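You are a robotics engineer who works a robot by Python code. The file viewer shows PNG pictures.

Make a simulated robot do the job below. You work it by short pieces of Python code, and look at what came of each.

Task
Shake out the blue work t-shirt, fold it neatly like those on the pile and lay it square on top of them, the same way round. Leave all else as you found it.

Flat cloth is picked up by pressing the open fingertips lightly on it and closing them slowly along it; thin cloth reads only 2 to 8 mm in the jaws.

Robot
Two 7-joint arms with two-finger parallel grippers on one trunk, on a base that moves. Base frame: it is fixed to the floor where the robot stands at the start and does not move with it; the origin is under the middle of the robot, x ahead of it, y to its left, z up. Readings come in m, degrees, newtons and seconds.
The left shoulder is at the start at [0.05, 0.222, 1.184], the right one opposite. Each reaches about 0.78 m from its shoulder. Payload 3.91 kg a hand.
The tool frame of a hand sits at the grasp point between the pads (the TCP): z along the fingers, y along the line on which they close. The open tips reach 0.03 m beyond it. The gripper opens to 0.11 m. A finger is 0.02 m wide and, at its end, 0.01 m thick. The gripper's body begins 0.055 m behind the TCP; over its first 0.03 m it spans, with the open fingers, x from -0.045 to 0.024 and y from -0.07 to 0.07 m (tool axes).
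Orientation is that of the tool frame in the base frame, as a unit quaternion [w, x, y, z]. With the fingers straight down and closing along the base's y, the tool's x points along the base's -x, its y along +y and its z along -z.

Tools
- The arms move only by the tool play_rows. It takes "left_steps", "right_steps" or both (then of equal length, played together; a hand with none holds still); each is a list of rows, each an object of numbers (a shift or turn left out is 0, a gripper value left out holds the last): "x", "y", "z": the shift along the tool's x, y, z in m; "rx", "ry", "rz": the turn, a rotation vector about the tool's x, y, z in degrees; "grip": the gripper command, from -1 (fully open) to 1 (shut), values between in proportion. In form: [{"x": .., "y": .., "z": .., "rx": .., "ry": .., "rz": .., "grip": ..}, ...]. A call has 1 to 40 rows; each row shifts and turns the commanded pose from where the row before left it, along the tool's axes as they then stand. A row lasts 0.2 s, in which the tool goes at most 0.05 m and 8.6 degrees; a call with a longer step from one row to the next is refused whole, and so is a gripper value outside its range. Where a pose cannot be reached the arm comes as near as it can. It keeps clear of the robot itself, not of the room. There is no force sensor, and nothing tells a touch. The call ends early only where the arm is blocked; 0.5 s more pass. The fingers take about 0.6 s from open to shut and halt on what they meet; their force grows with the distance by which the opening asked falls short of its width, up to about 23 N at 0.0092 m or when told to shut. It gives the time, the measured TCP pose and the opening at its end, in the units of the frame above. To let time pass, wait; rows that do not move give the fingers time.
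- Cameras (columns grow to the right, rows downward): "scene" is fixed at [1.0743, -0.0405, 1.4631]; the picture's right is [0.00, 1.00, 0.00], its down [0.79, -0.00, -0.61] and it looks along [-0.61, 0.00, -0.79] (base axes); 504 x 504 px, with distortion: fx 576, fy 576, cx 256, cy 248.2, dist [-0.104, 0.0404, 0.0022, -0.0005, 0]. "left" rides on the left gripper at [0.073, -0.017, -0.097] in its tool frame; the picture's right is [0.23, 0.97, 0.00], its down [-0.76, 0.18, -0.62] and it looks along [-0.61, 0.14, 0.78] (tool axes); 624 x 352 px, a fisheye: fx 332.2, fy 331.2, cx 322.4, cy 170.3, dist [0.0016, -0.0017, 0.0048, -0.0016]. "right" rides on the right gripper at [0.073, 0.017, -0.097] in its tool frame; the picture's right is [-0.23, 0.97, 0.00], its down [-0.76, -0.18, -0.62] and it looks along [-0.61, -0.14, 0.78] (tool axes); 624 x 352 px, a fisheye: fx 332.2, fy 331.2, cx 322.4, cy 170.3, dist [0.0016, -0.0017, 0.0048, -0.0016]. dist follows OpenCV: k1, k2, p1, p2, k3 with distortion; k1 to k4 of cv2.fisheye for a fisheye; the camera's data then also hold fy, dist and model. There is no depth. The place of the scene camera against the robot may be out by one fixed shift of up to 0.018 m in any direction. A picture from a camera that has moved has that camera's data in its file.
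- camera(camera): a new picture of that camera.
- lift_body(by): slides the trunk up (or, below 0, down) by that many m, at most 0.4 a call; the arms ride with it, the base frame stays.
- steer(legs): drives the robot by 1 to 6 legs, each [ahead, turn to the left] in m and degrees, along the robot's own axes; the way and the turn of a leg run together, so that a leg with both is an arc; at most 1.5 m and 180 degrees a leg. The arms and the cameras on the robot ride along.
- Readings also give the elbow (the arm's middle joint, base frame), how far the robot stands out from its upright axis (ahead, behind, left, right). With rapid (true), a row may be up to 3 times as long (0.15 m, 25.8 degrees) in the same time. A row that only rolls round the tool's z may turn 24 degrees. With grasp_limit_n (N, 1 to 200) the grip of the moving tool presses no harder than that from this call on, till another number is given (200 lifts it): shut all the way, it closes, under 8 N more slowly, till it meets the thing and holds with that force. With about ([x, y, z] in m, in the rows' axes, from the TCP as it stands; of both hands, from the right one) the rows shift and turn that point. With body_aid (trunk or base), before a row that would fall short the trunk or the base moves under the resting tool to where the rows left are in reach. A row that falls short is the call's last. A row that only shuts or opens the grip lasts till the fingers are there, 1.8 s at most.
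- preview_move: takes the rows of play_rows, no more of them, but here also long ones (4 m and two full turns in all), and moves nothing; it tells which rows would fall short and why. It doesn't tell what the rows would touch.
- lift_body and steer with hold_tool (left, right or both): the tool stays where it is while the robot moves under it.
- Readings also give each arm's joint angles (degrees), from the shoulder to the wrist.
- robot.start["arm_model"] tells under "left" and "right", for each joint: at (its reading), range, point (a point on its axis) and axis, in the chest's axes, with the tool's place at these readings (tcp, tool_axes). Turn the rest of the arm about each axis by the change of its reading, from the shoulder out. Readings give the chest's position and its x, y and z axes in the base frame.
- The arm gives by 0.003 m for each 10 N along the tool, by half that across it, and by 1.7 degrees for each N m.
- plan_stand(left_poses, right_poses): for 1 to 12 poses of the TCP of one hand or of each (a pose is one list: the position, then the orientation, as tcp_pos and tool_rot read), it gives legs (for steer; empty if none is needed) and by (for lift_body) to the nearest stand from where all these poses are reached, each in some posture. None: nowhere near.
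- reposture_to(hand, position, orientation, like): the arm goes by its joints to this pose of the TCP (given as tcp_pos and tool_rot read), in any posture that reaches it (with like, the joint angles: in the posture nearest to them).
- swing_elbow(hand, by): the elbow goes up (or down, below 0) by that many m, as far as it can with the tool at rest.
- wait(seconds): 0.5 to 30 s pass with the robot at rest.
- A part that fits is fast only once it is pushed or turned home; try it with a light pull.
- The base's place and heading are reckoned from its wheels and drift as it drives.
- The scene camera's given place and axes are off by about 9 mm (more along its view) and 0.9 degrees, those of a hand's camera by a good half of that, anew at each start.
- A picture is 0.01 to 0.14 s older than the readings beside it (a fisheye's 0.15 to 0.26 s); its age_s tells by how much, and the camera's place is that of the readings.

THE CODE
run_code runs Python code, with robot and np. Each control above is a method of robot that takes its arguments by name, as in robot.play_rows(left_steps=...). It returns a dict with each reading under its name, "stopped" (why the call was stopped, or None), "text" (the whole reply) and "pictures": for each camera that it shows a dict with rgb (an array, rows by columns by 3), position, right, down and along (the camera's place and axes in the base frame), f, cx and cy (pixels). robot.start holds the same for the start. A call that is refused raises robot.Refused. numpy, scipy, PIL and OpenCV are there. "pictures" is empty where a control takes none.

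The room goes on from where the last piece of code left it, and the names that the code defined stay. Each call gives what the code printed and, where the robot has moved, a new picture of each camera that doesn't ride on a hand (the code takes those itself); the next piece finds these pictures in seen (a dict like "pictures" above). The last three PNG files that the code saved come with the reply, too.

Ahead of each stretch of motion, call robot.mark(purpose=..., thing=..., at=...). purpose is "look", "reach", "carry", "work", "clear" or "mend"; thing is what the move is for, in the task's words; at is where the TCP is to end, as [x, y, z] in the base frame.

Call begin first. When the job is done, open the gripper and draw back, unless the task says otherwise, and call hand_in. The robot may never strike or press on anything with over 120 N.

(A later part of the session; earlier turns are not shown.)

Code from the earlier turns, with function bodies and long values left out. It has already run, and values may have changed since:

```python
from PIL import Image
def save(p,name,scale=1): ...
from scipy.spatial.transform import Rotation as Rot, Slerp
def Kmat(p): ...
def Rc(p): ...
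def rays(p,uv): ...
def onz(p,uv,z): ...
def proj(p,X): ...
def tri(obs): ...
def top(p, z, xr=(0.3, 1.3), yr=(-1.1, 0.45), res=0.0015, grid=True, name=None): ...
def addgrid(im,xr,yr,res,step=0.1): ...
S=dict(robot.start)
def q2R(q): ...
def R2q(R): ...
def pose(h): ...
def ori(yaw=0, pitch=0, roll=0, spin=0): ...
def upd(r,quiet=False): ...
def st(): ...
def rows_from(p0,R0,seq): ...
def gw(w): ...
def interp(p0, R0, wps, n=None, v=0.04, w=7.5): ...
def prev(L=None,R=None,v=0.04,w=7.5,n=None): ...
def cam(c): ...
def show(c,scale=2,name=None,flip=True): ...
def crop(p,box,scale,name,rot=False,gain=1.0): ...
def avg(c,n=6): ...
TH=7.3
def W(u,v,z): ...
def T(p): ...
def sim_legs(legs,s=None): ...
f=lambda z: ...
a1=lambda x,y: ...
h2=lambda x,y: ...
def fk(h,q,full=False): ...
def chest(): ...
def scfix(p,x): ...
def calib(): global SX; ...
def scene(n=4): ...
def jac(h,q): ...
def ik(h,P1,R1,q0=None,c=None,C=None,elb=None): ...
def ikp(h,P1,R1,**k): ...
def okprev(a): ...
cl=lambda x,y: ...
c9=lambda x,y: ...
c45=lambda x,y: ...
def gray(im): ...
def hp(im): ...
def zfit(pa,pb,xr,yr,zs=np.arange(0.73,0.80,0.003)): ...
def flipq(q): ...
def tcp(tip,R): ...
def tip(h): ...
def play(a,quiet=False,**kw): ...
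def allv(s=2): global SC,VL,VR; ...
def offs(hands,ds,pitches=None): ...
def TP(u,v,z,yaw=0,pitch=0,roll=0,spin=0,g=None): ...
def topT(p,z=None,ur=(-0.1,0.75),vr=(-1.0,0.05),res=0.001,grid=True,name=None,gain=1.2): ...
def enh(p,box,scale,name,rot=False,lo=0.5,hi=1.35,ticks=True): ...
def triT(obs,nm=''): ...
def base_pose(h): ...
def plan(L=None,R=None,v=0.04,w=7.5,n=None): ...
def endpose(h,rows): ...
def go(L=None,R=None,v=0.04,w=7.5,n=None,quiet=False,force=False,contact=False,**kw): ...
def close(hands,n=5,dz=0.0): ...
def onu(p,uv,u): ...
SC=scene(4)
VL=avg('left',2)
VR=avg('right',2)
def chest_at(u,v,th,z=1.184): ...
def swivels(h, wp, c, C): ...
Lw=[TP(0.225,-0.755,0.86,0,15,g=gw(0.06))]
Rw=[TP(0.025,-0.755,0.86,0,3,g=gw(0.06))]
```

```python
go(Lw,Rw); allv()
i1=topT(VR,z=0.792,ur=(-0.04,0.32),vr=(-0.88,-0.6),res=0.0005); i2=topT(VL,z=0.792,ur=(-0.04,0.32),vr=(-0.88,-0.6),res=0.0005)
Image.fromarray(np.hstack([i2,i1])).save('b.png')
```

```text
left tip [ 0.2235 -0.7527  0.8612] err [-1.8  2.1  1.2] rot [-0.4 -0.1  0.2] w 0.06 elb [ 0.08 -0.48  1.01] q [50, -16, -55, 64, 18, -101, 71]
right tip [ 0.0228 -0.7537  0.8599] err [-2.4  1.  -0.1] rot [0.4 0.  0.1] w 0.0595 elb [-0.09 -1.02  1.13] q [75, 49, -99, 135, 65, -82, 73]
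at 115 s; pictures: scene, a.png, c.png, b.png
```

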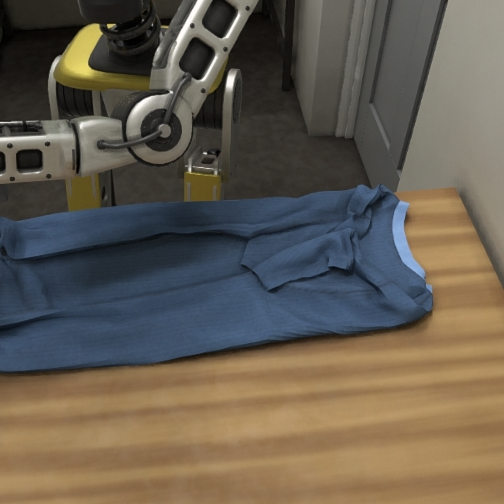

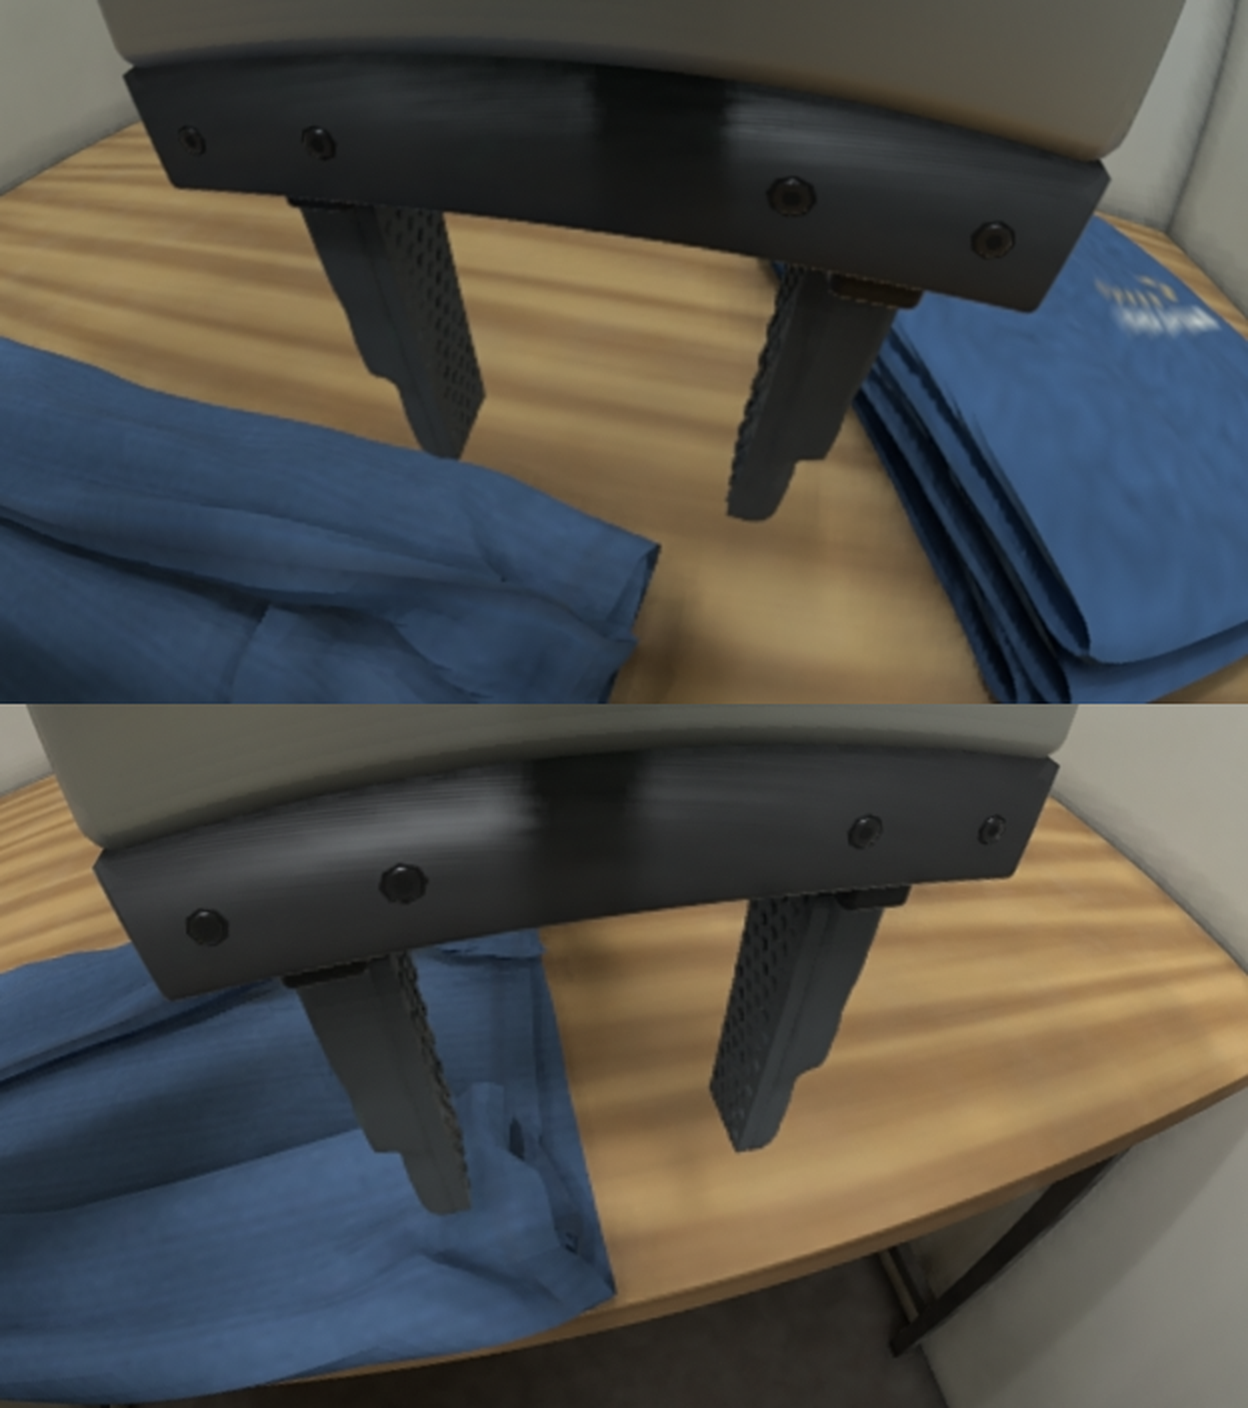

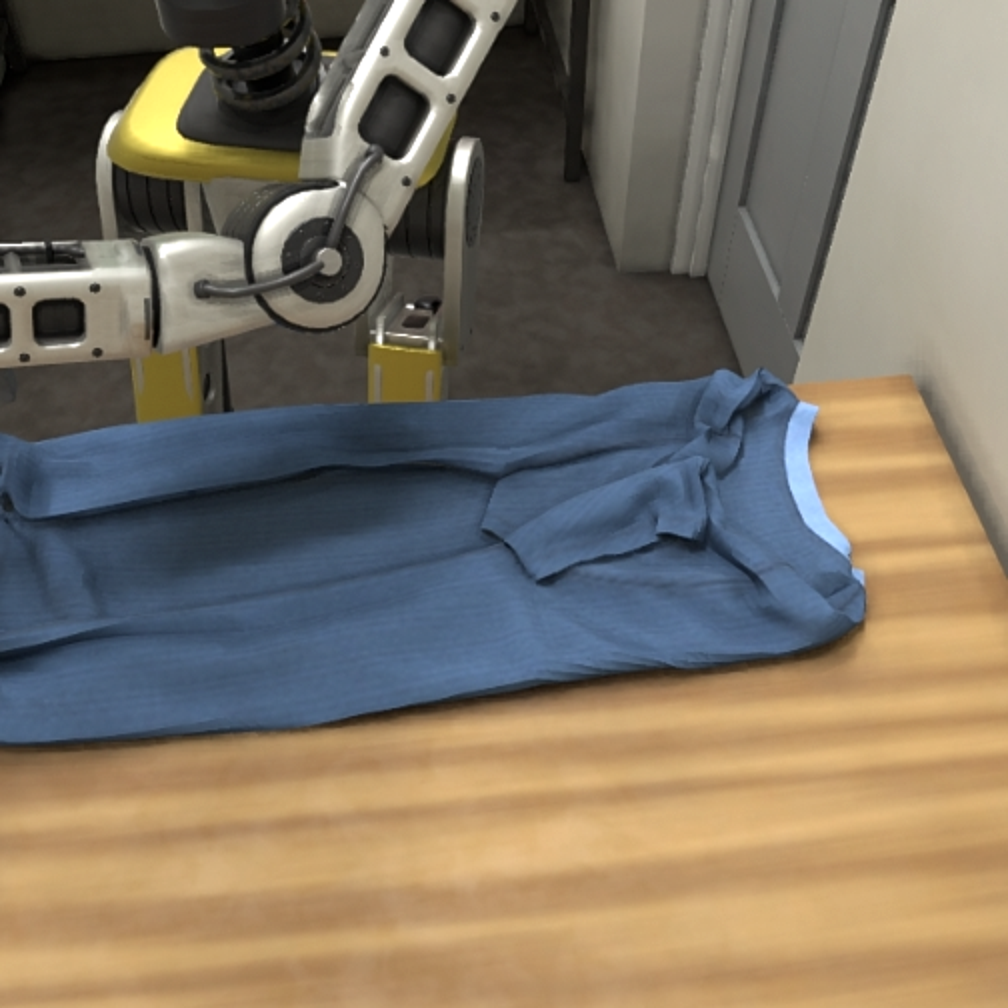

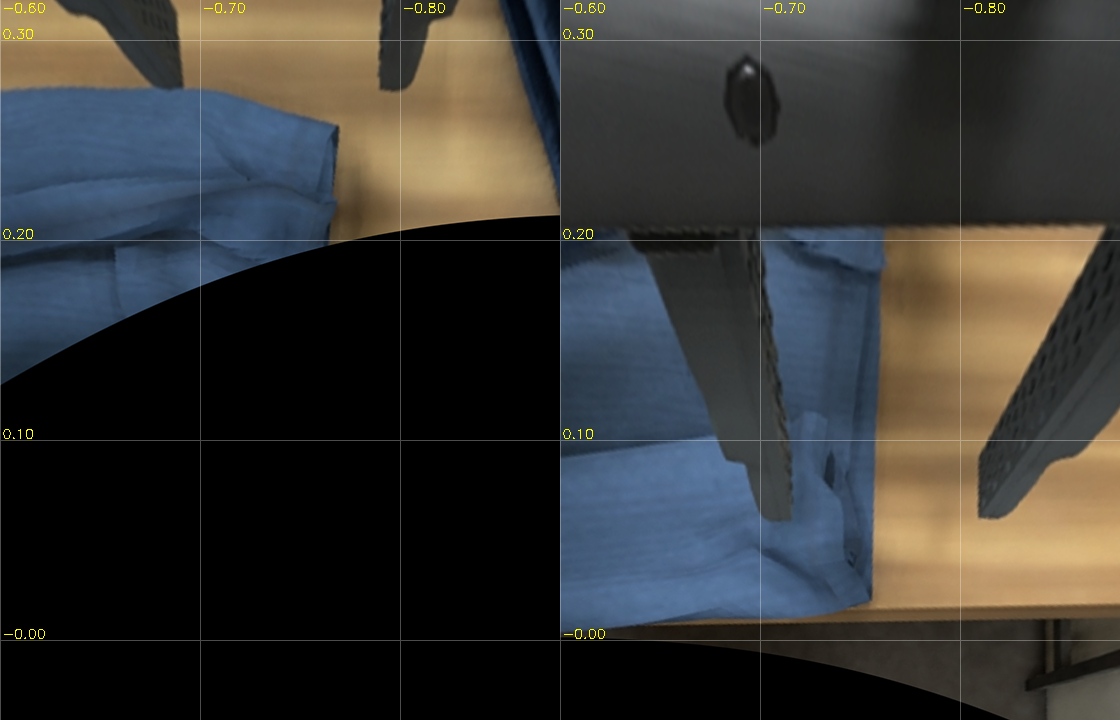

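```python
Lw=[TP(0.236,-0.753,0.81,0,15,4,g=gw(0.05)),TP(0.238,-0.753,0.7855,0,15,4)]
Rw=[TP(0.043,-0.741,0.81,0,3,4,g=gw(0.052)),TP(0.045,-0.740,0.7845,0,3,4)]
robot.mark(purpose='reach',thing='blue work t-shirt',at=Lw[-1][0].tolist())
go(Lw,Rw,v=0.03,contact=True); VL0=cam('left'); VR0=cam('right')
robot.mark(purpose='work',thing='blue work t-shirt',at=TP(0.26,-0.74,1.09,0,15)[0].tolist())
close(['left','right'],n=3,dz=-0.001)
go([TP(0.243,-0.753,0.835,0,17,4,g=1)],[TP(0.05,-0.743,0.835,0,4,4,g=1)],v=0.03)
VL=avg('left',2); VR=avg('right',2)
Image.fromarray(np.vstack([np.hstack([VL0['rgb'][::-1,::-1],VR0['rgb'][::-1,::-1]]),np.hstack([VL['rgb'][::-1,::-1],VR['rgb'][::-1,::-1]])])).save('a.png')
```

```text
left tip [ 0.2395 -0.7564  0.7855] err [ 1.9 -3.2 -0. ] rot [ 0.2 -0.1  0. ] w 0.0498 elb [ 0.07 -0.51  1.02] q [50, -21, -56, 44, 15, -88, 70]
right tip [ 0.0454 -0.7401  0.7855] err [ 0.4 -0.1  1. ] rot [-0.3 -0.  -0.3] w 0.0519 elb [-0.09 -1.    1.09] q [66, 46, -104, 123, 57, -70, 68]
closed [0.0041, 0.0041] in 1.8
left tip [ 0.2434 -0.7555  0.8341] err [ 0.7 -2.4 -0.9] rot [ 0.4  0.3 -0. ] w 0.0038 elb [ 0.08 -0.5   1.02] q [52, -19, -57, 53, 17, -96, 71]
right tip [ 0.0506 -0.7452  0.8366] err [ 0.8 -2.1  1.6] rot [-0.4  0.3  0.1] w 0.004 elb [-0.09 -1.01  1.12] q [72, 48, -100, 128, 64, -74, 68]
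at 120 s; pictures: scene, a.png
```

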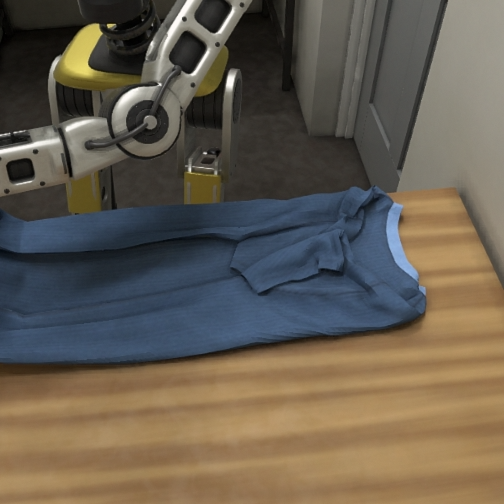

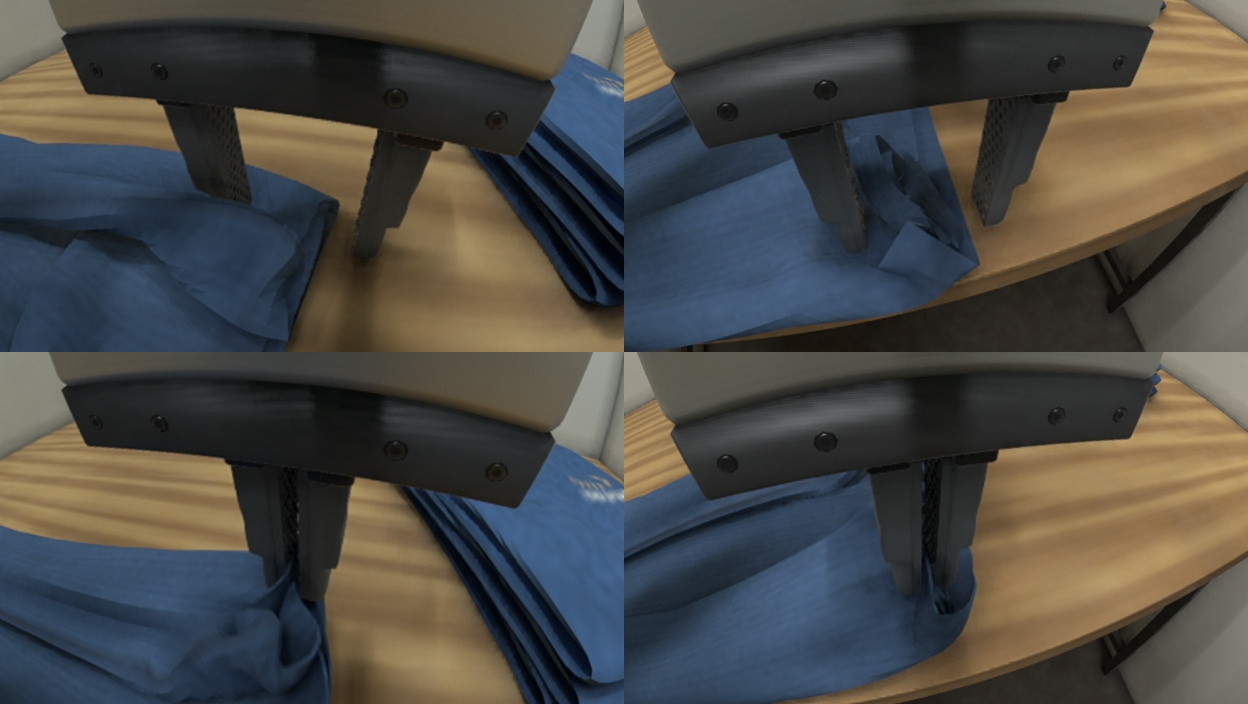

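```python
Lw=[TP(0.262,-0.752,0.92,0,22,2),TP(0.272,-0.74,1.045,0,28,0)]
Rw=[TP(0.067,-0.743,0.92,0,8,2),TP(0.076,-0.733,1.045,0,12,0)]
go(Lw,Rw,v=0.03); allv()
topT(SC,name='b.png',ur=(-0.05,0.6),vr=(-0.85,0.05),res=0.0008);
```

```text
left tip [ 0.2719 -0.739   1.0458] err [-0.2  1.   0.8] rot [-0.1 -0.3 -0. ] w 0.0038 elb [ 0.15 -0.47  1.15] q [81, -8, -67, 73, 44, -109, 82]
right tip [ 0.0766 -0.7319  1.0436] err [ 0.5  1.2 -1.4] rot [ 0.2 -0.2 -0.3] w 0.004 elb [-0.06 -1.    1.22] q [98, 43, -80, 133, 93, -94, 74]
at 123 s; pictures: scene, a.png, c.png, b.png
```

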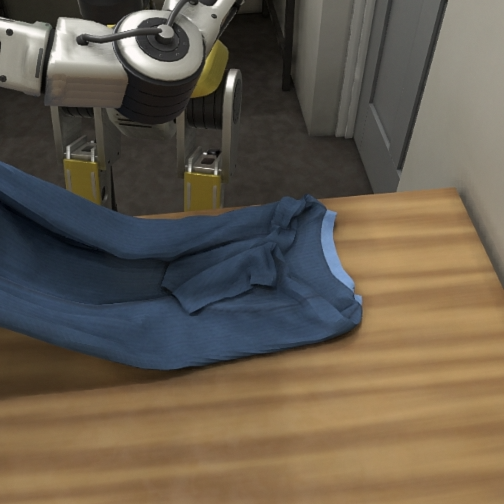

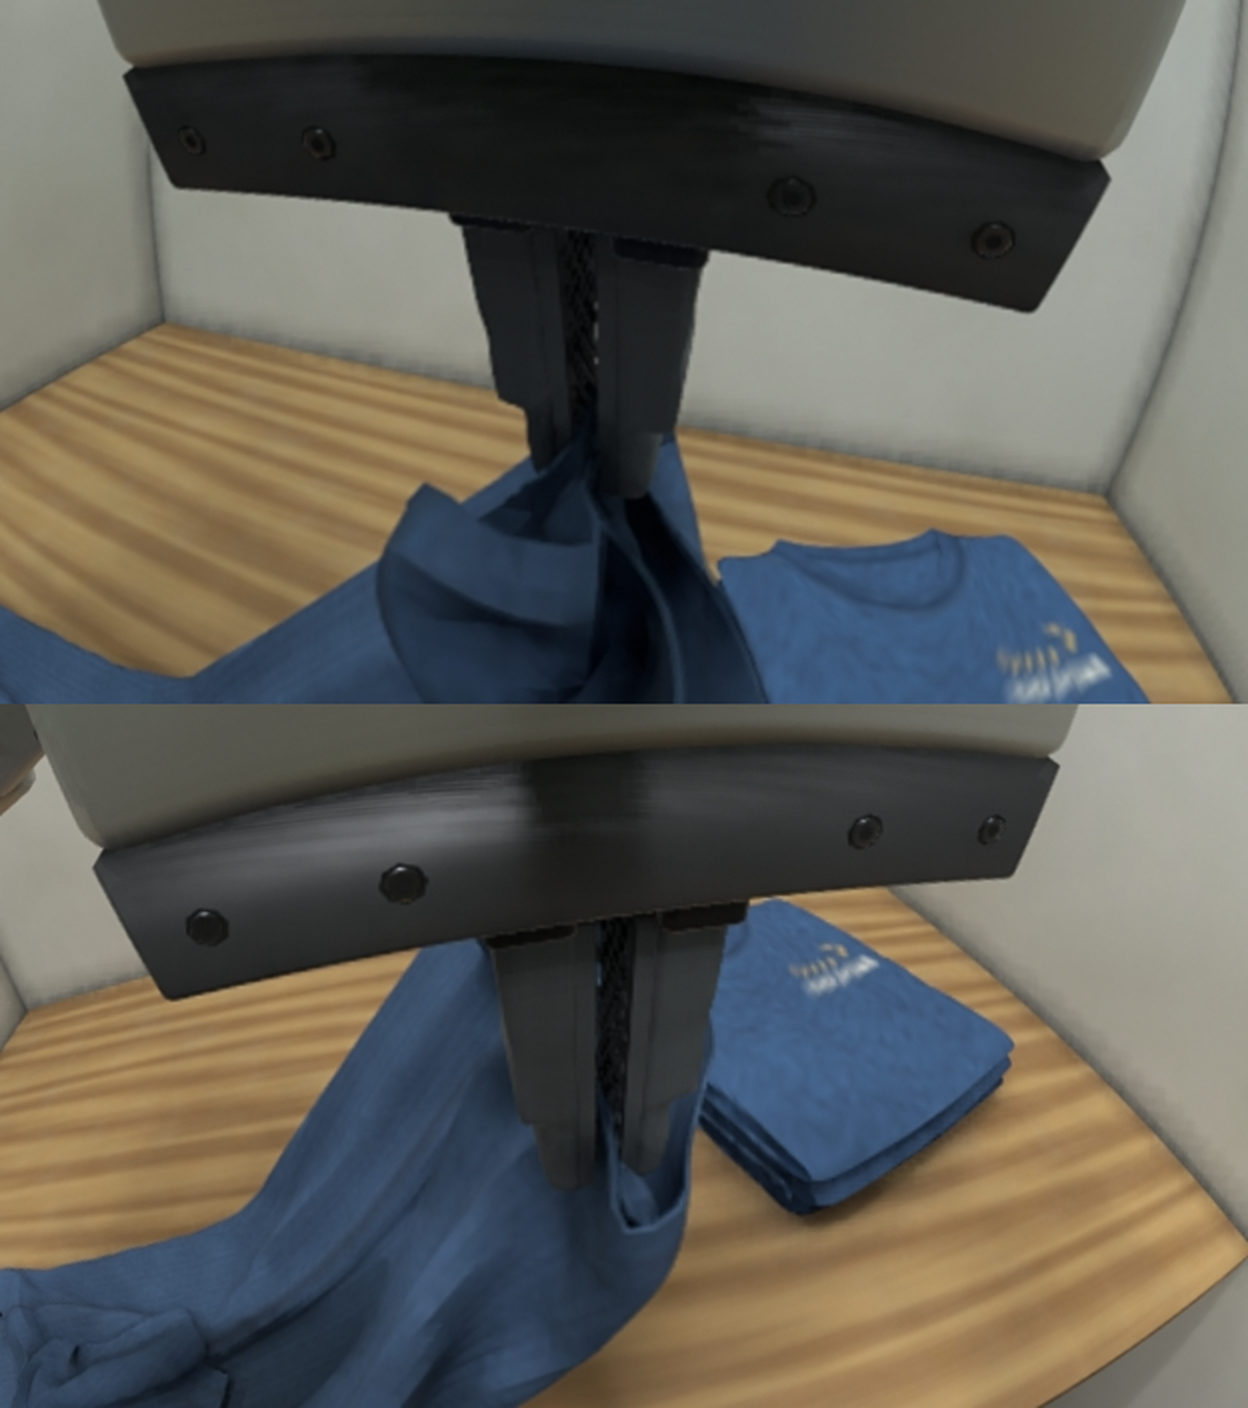

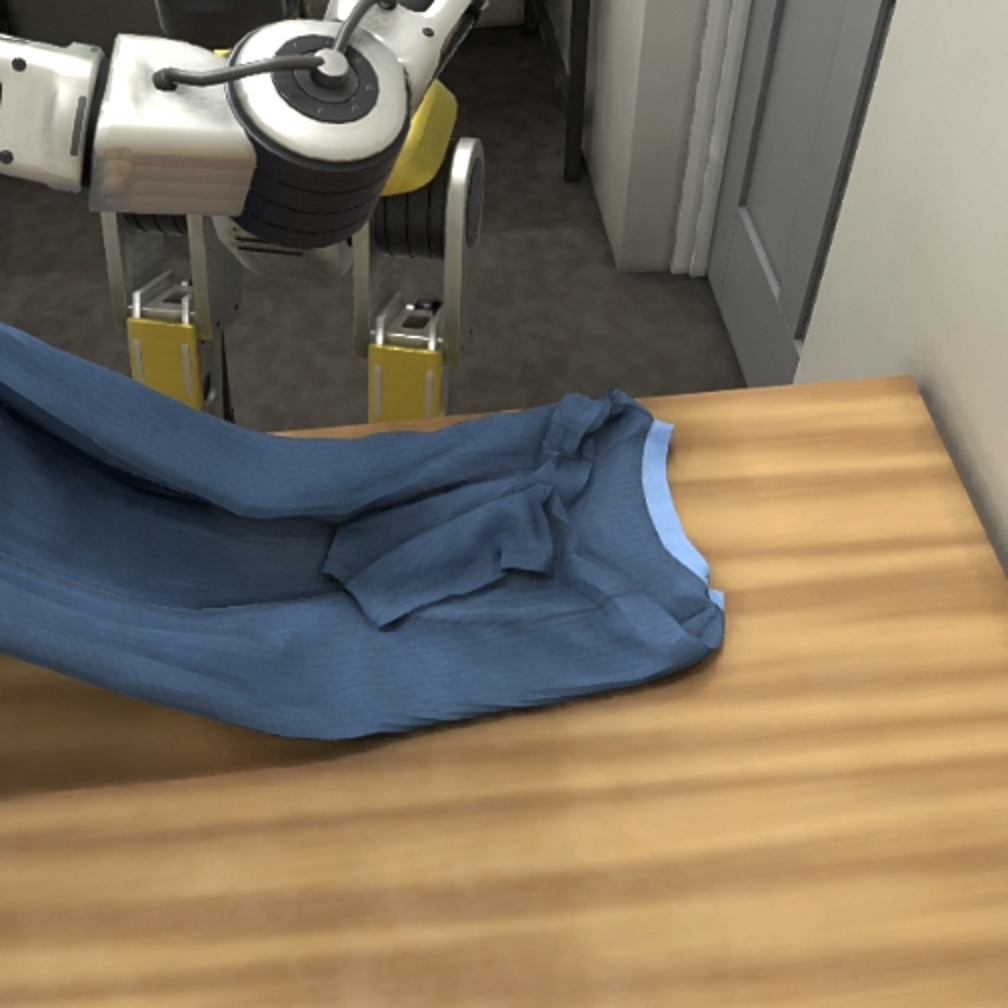

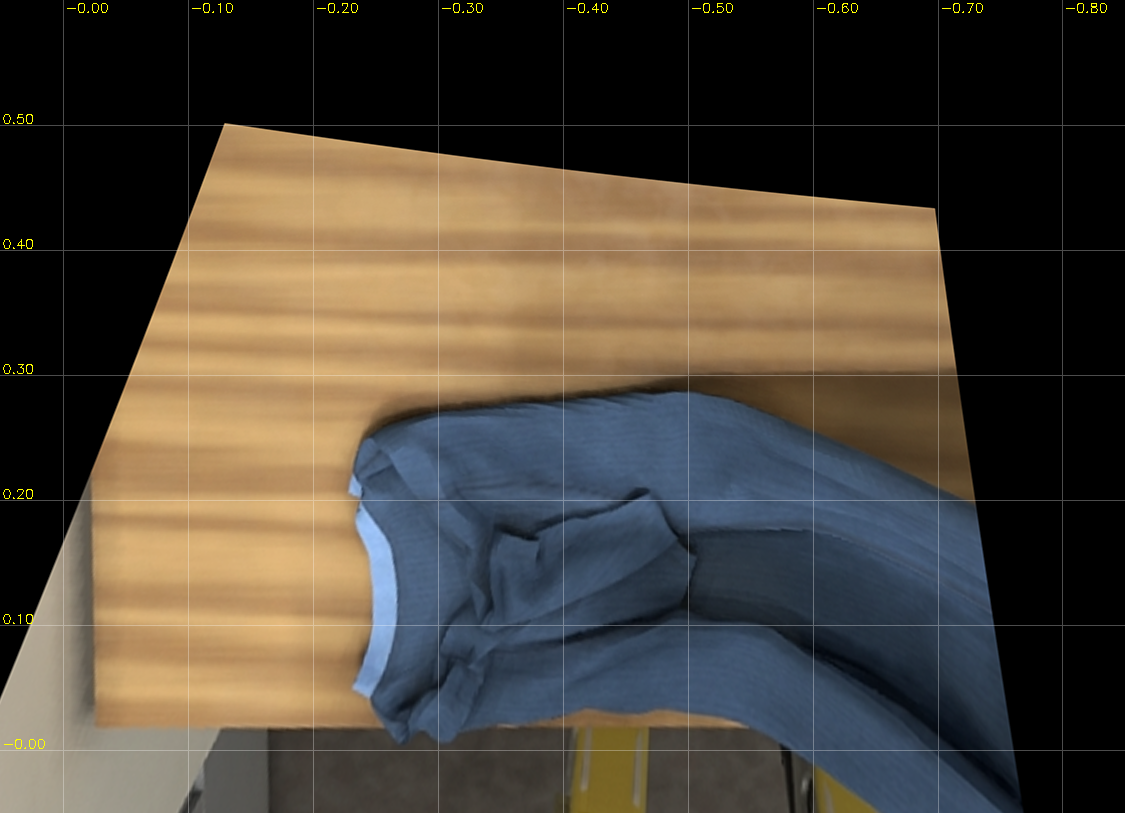

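```python
Lw=[TP(0.275,-0.845,1.095,0,34,-22)]
Rw=[TP(0.079,-0.84,1.095,0,16,-15)]
go(Lw,Rw,v=0.03); allv()
topT(SC,name='b.png',ur=(-0.05,0.6),vr=(-0.85,0.05),res=0.0008);
```

```text
left tip [ 0.2742 -0.8473  1.0945] err [-0.5 -2.4 -0.5] rot [-0.  -0.2  0.2] w 0.0038 elb [ 0.14 -0.49  1.16] q [84, -14, -65, 66, 42, -86, 79]
right tip [ 0.0778 -0.839   1.0936] err [-1.4  0.8 -1.4] rot [0.  0.2 0.4] w 0.004 elb [-0.12 -1.03  1.25] q [110, 55, -84, 132, 92, -105, 62]
at 125 s; pictures: scene, a.png, c.png, b.png
```

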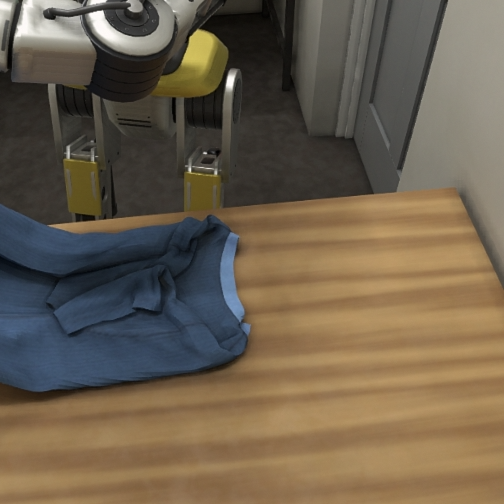

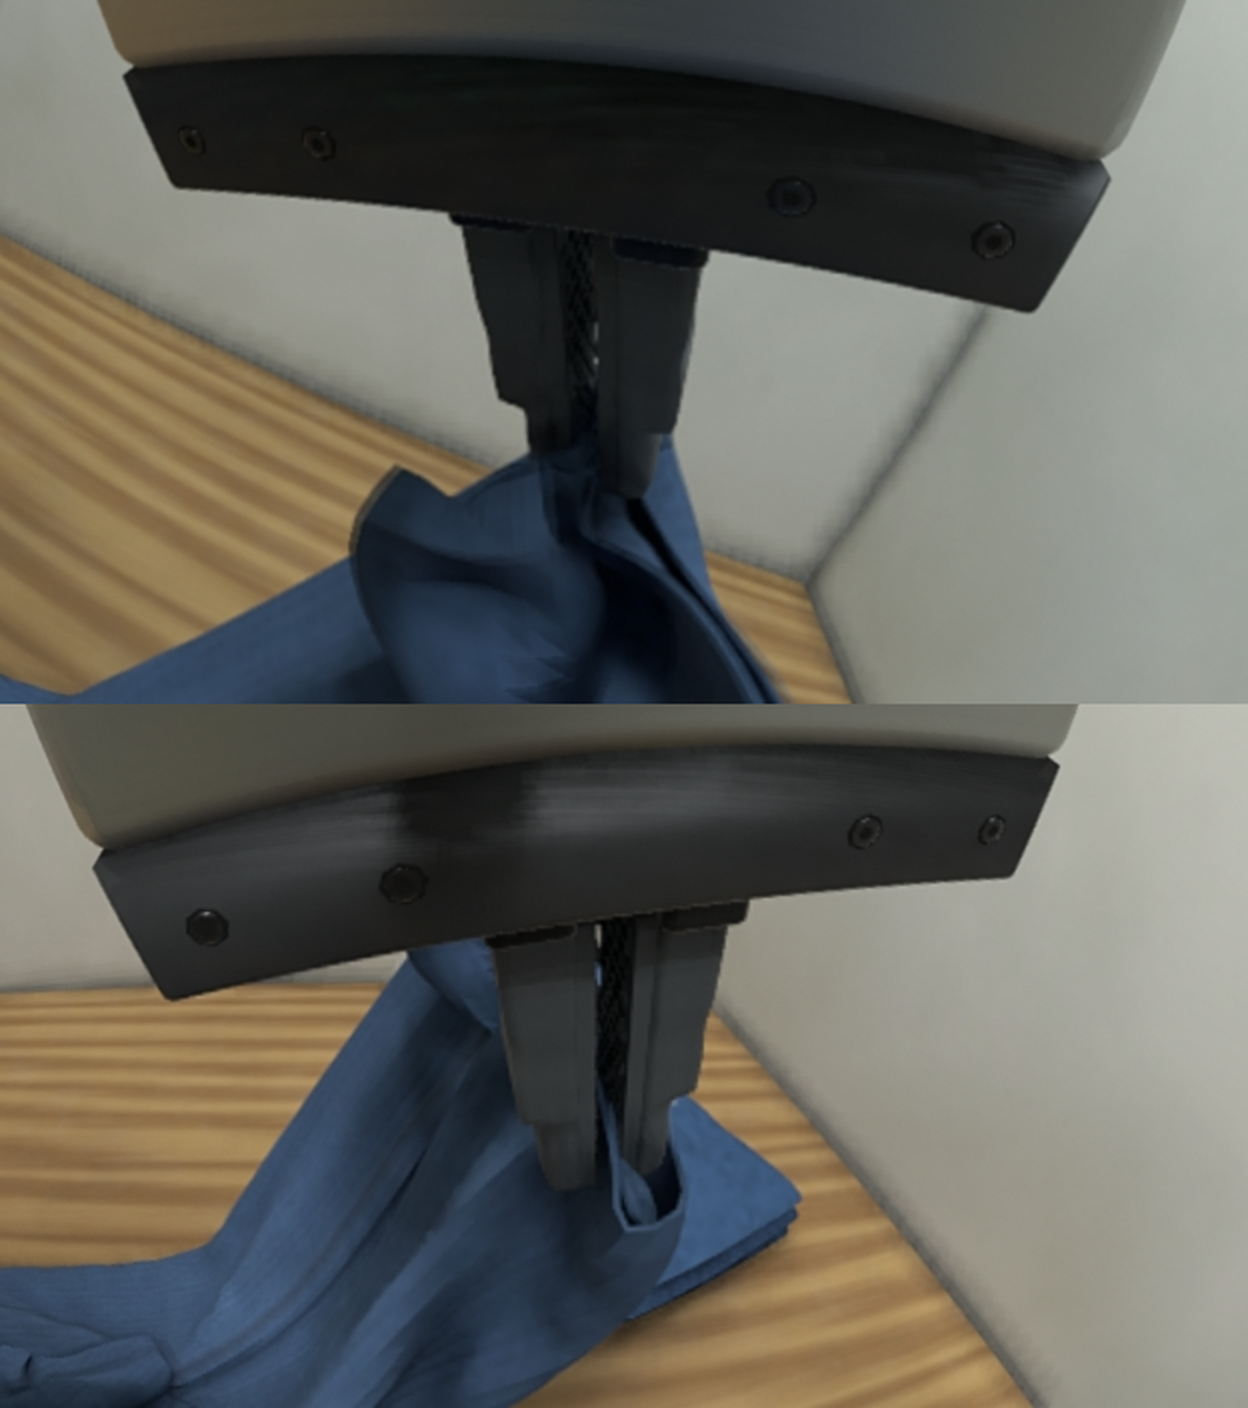

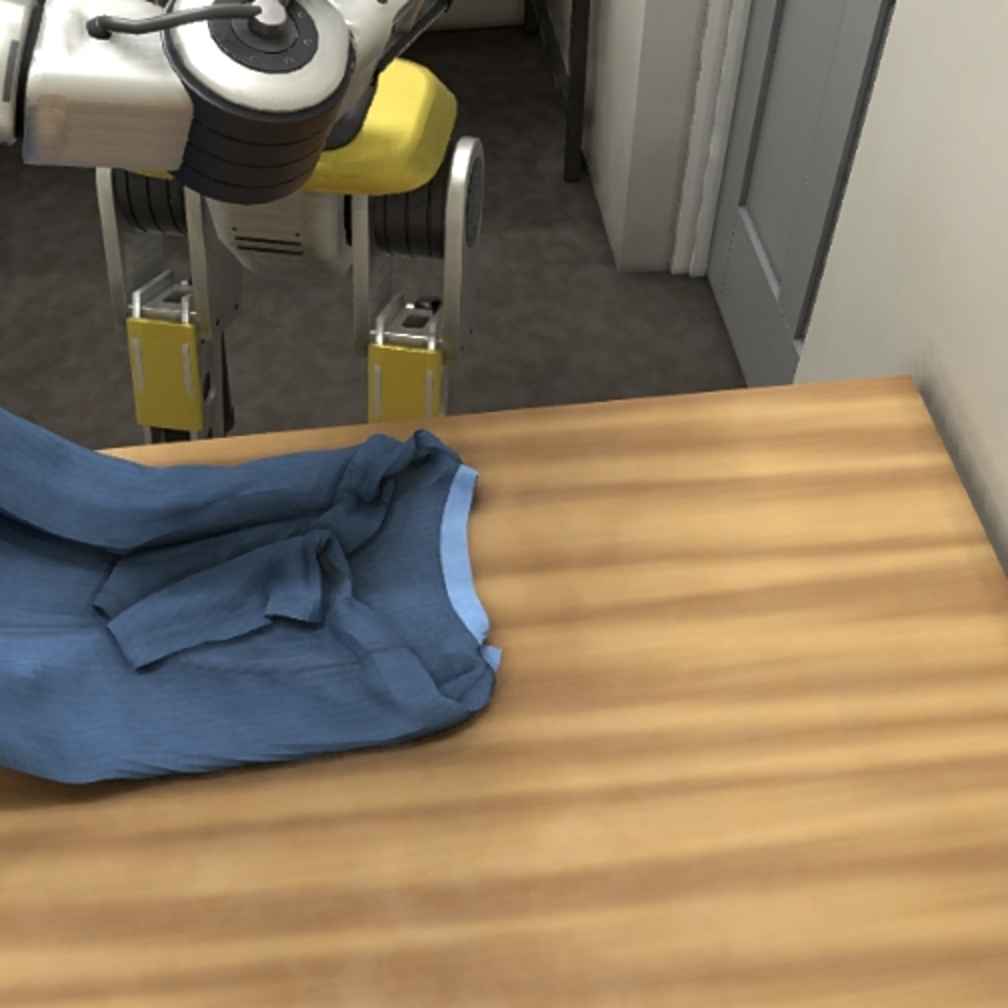

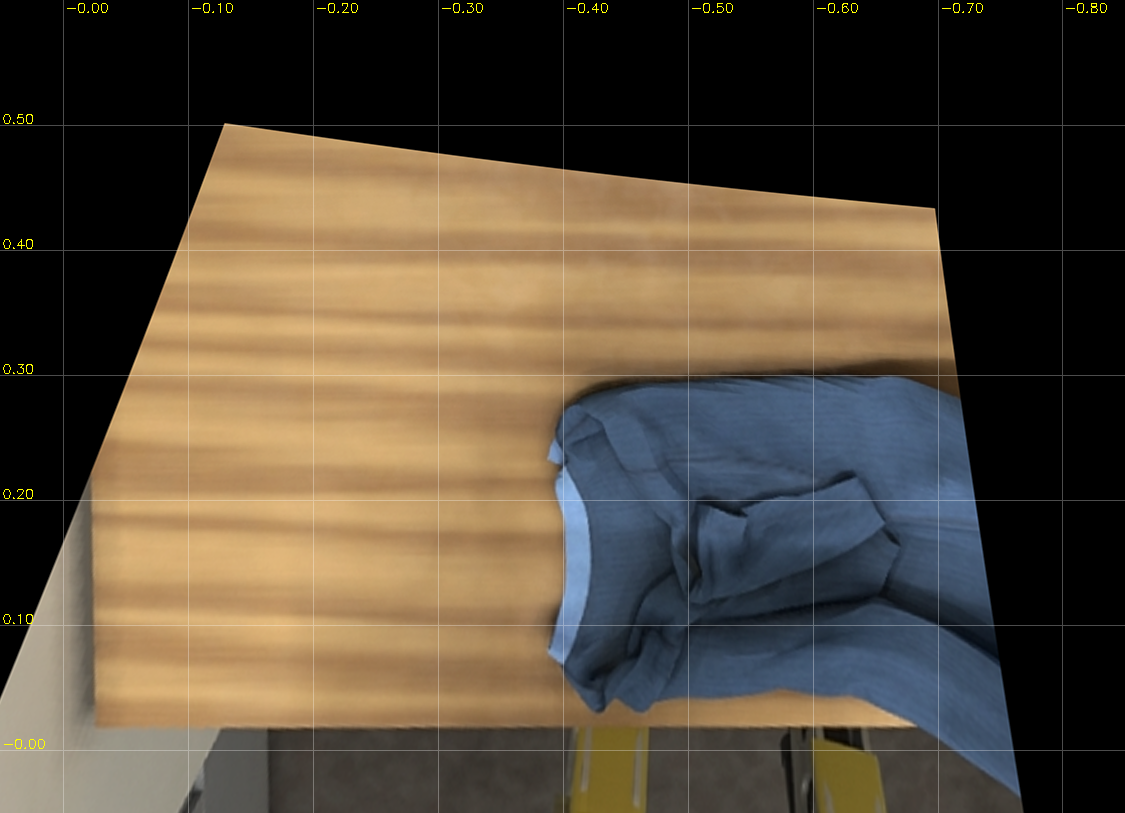

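```python
Lw=[TP(0.275,-0.72,1.06,0,29,-15),TP(0.275,-0.53,0.868,0,20,-20),TP(0.275,-0.495,0.83,0,18,-22)]
Rw=[TP(0.077,-0.715,1.06,0,13,-8),TP(0.075,-0.525,0.868,0,4,-8),TP(0.075,-0.49,0.83,0,2,-8)]
robot.mark(purpose='work',thing='blue work t-shirt',at=Lw[-1][0].tolist())
go(Lw,Rw,v=0.035); allv()
topT(SC,name='b.png',ur=(-0.05,0.45),vr=(-0.85,-0.25),res=0.0006);
```

```text
left tip [ 0.2727 -0.4941  0.8288] err [-2.4  0.6 -1.2] rot [ 0.1  0.3 -0.3] w 0.0038 elb [ 0.09 -0.15  1.04] q [40, 52, -61, 111, 52, -62, 66]
right tip [ 0.0755 -0.4886  0.8312] err [0.4 1.5 1.2] rot [ 0.3 -0.5  0.2] w 0.004 elb [ 0.07 -0.74  1.12] q [79, -16, -108, 91, 77, -84, 94]
at 128 s; pictures: scene, a.png, c.png, b.png
```

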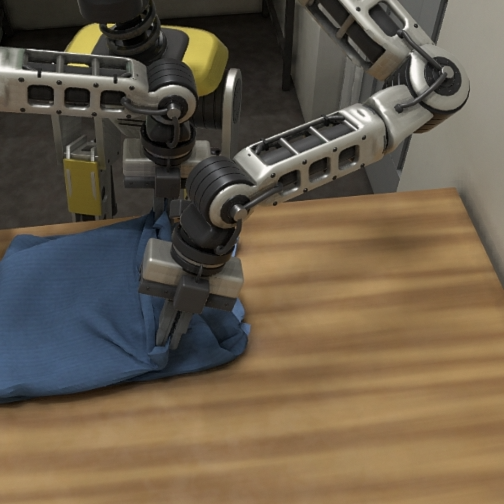

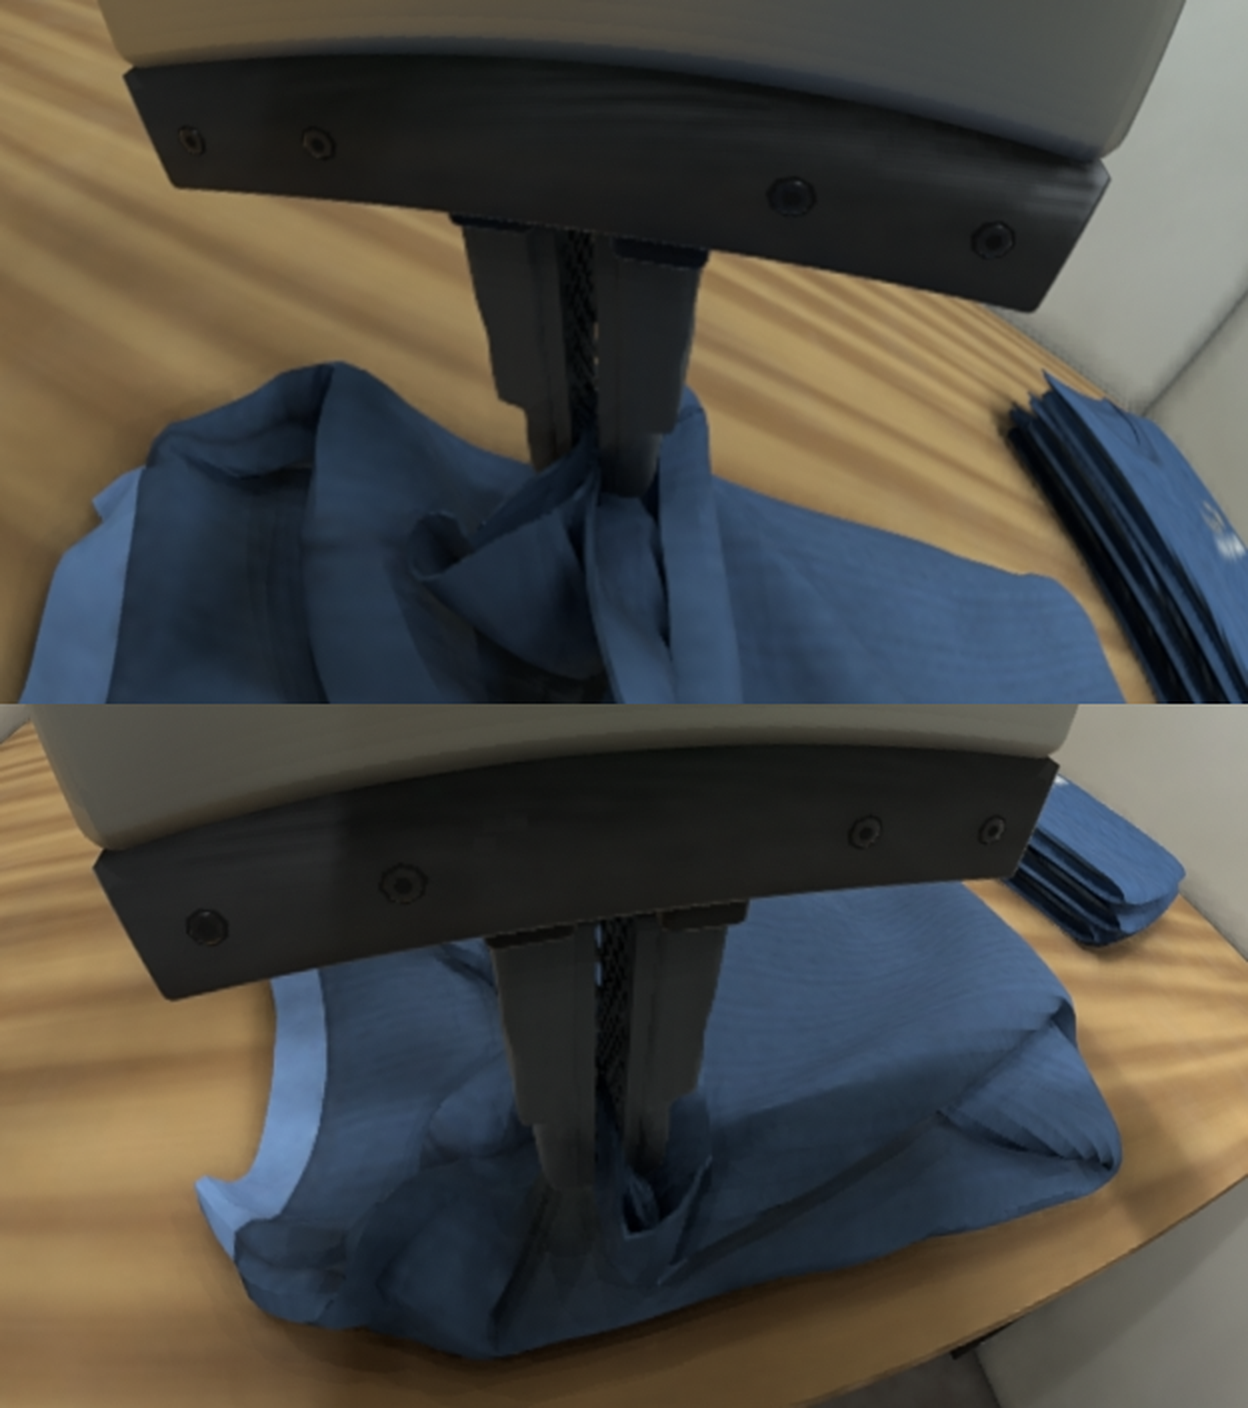

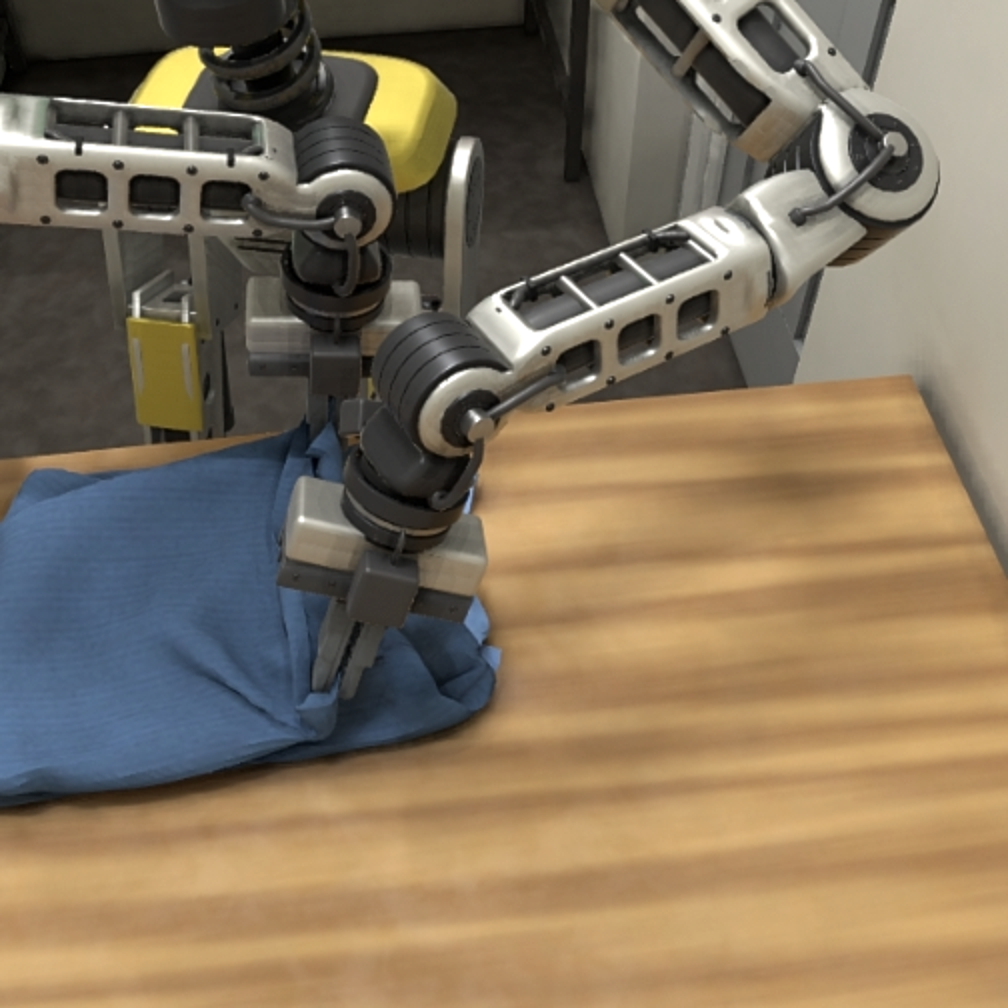

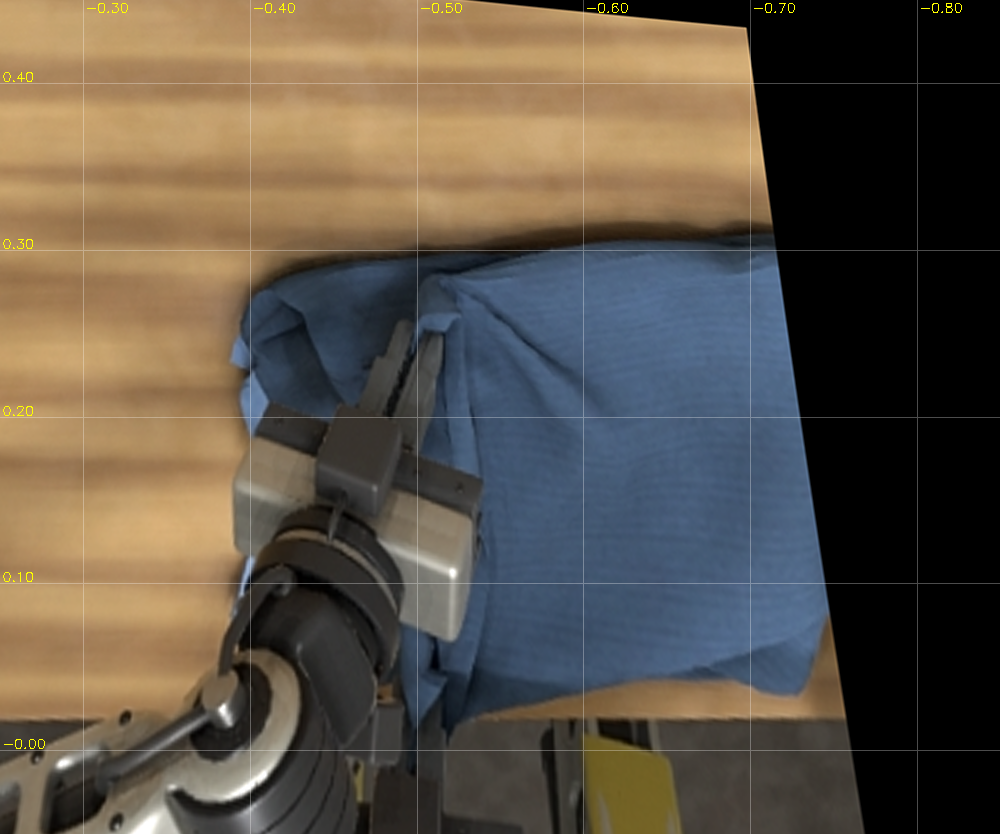

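```python
Lw=[TP(0.275,-0.472,0.826,0,18,-24),TP(0.275,-0.468,0.826,0,18,-24,g=gw(0.024)),TP(0.275,-0.435,0.85,0,18,-20,g=gw(0.03)),TP(0.27,-0.45,0.94,-10,22,0,g=gw(0.06))]
Rw=[TP(0.075,-0.468,0.828,0,2,-8),TP(0.075,-0.464,0.828,0,2,-6,g=gw(0.024)),TP(0.078,-0.44,0.856,0,2,0,g=gw(0.03)),TP(0.08,-0.56,0.94,0,3,0,g=gw(0.06))]
robot.mark(purpose='clear',thing='blue work t-shirt',at=Lw[-1][0].tolist())
go(Lw,Rw,n=[2,3,2,4]); allv()
topT(SC,name='b.png',z=0.80,ur=(-0.05,0.45),vr=(-0.85,-0.25),res=0.0006);
```

```text
left tip [ 0.2714 -0.4493  0.9402] err [1.3 0.9 0.2] rot [-0.2 -0.5  0.1] w 0.0596 elb [ 0.12 -0.16  1.09] q [58, 52, -62, 123, 54, -94, 67]
right tip [ 0.0793 -0.5622  0.9404] err [-0.4 -2.3  0.4] rot [-0.5  0.6 -0.4] w 0.0602 elb [ 0.06 -0.85  1.18] q [89, 6, -94, 113, 85, -87, 91]
at 131 s; pictures: scene, a.png, c.png, b.png
```

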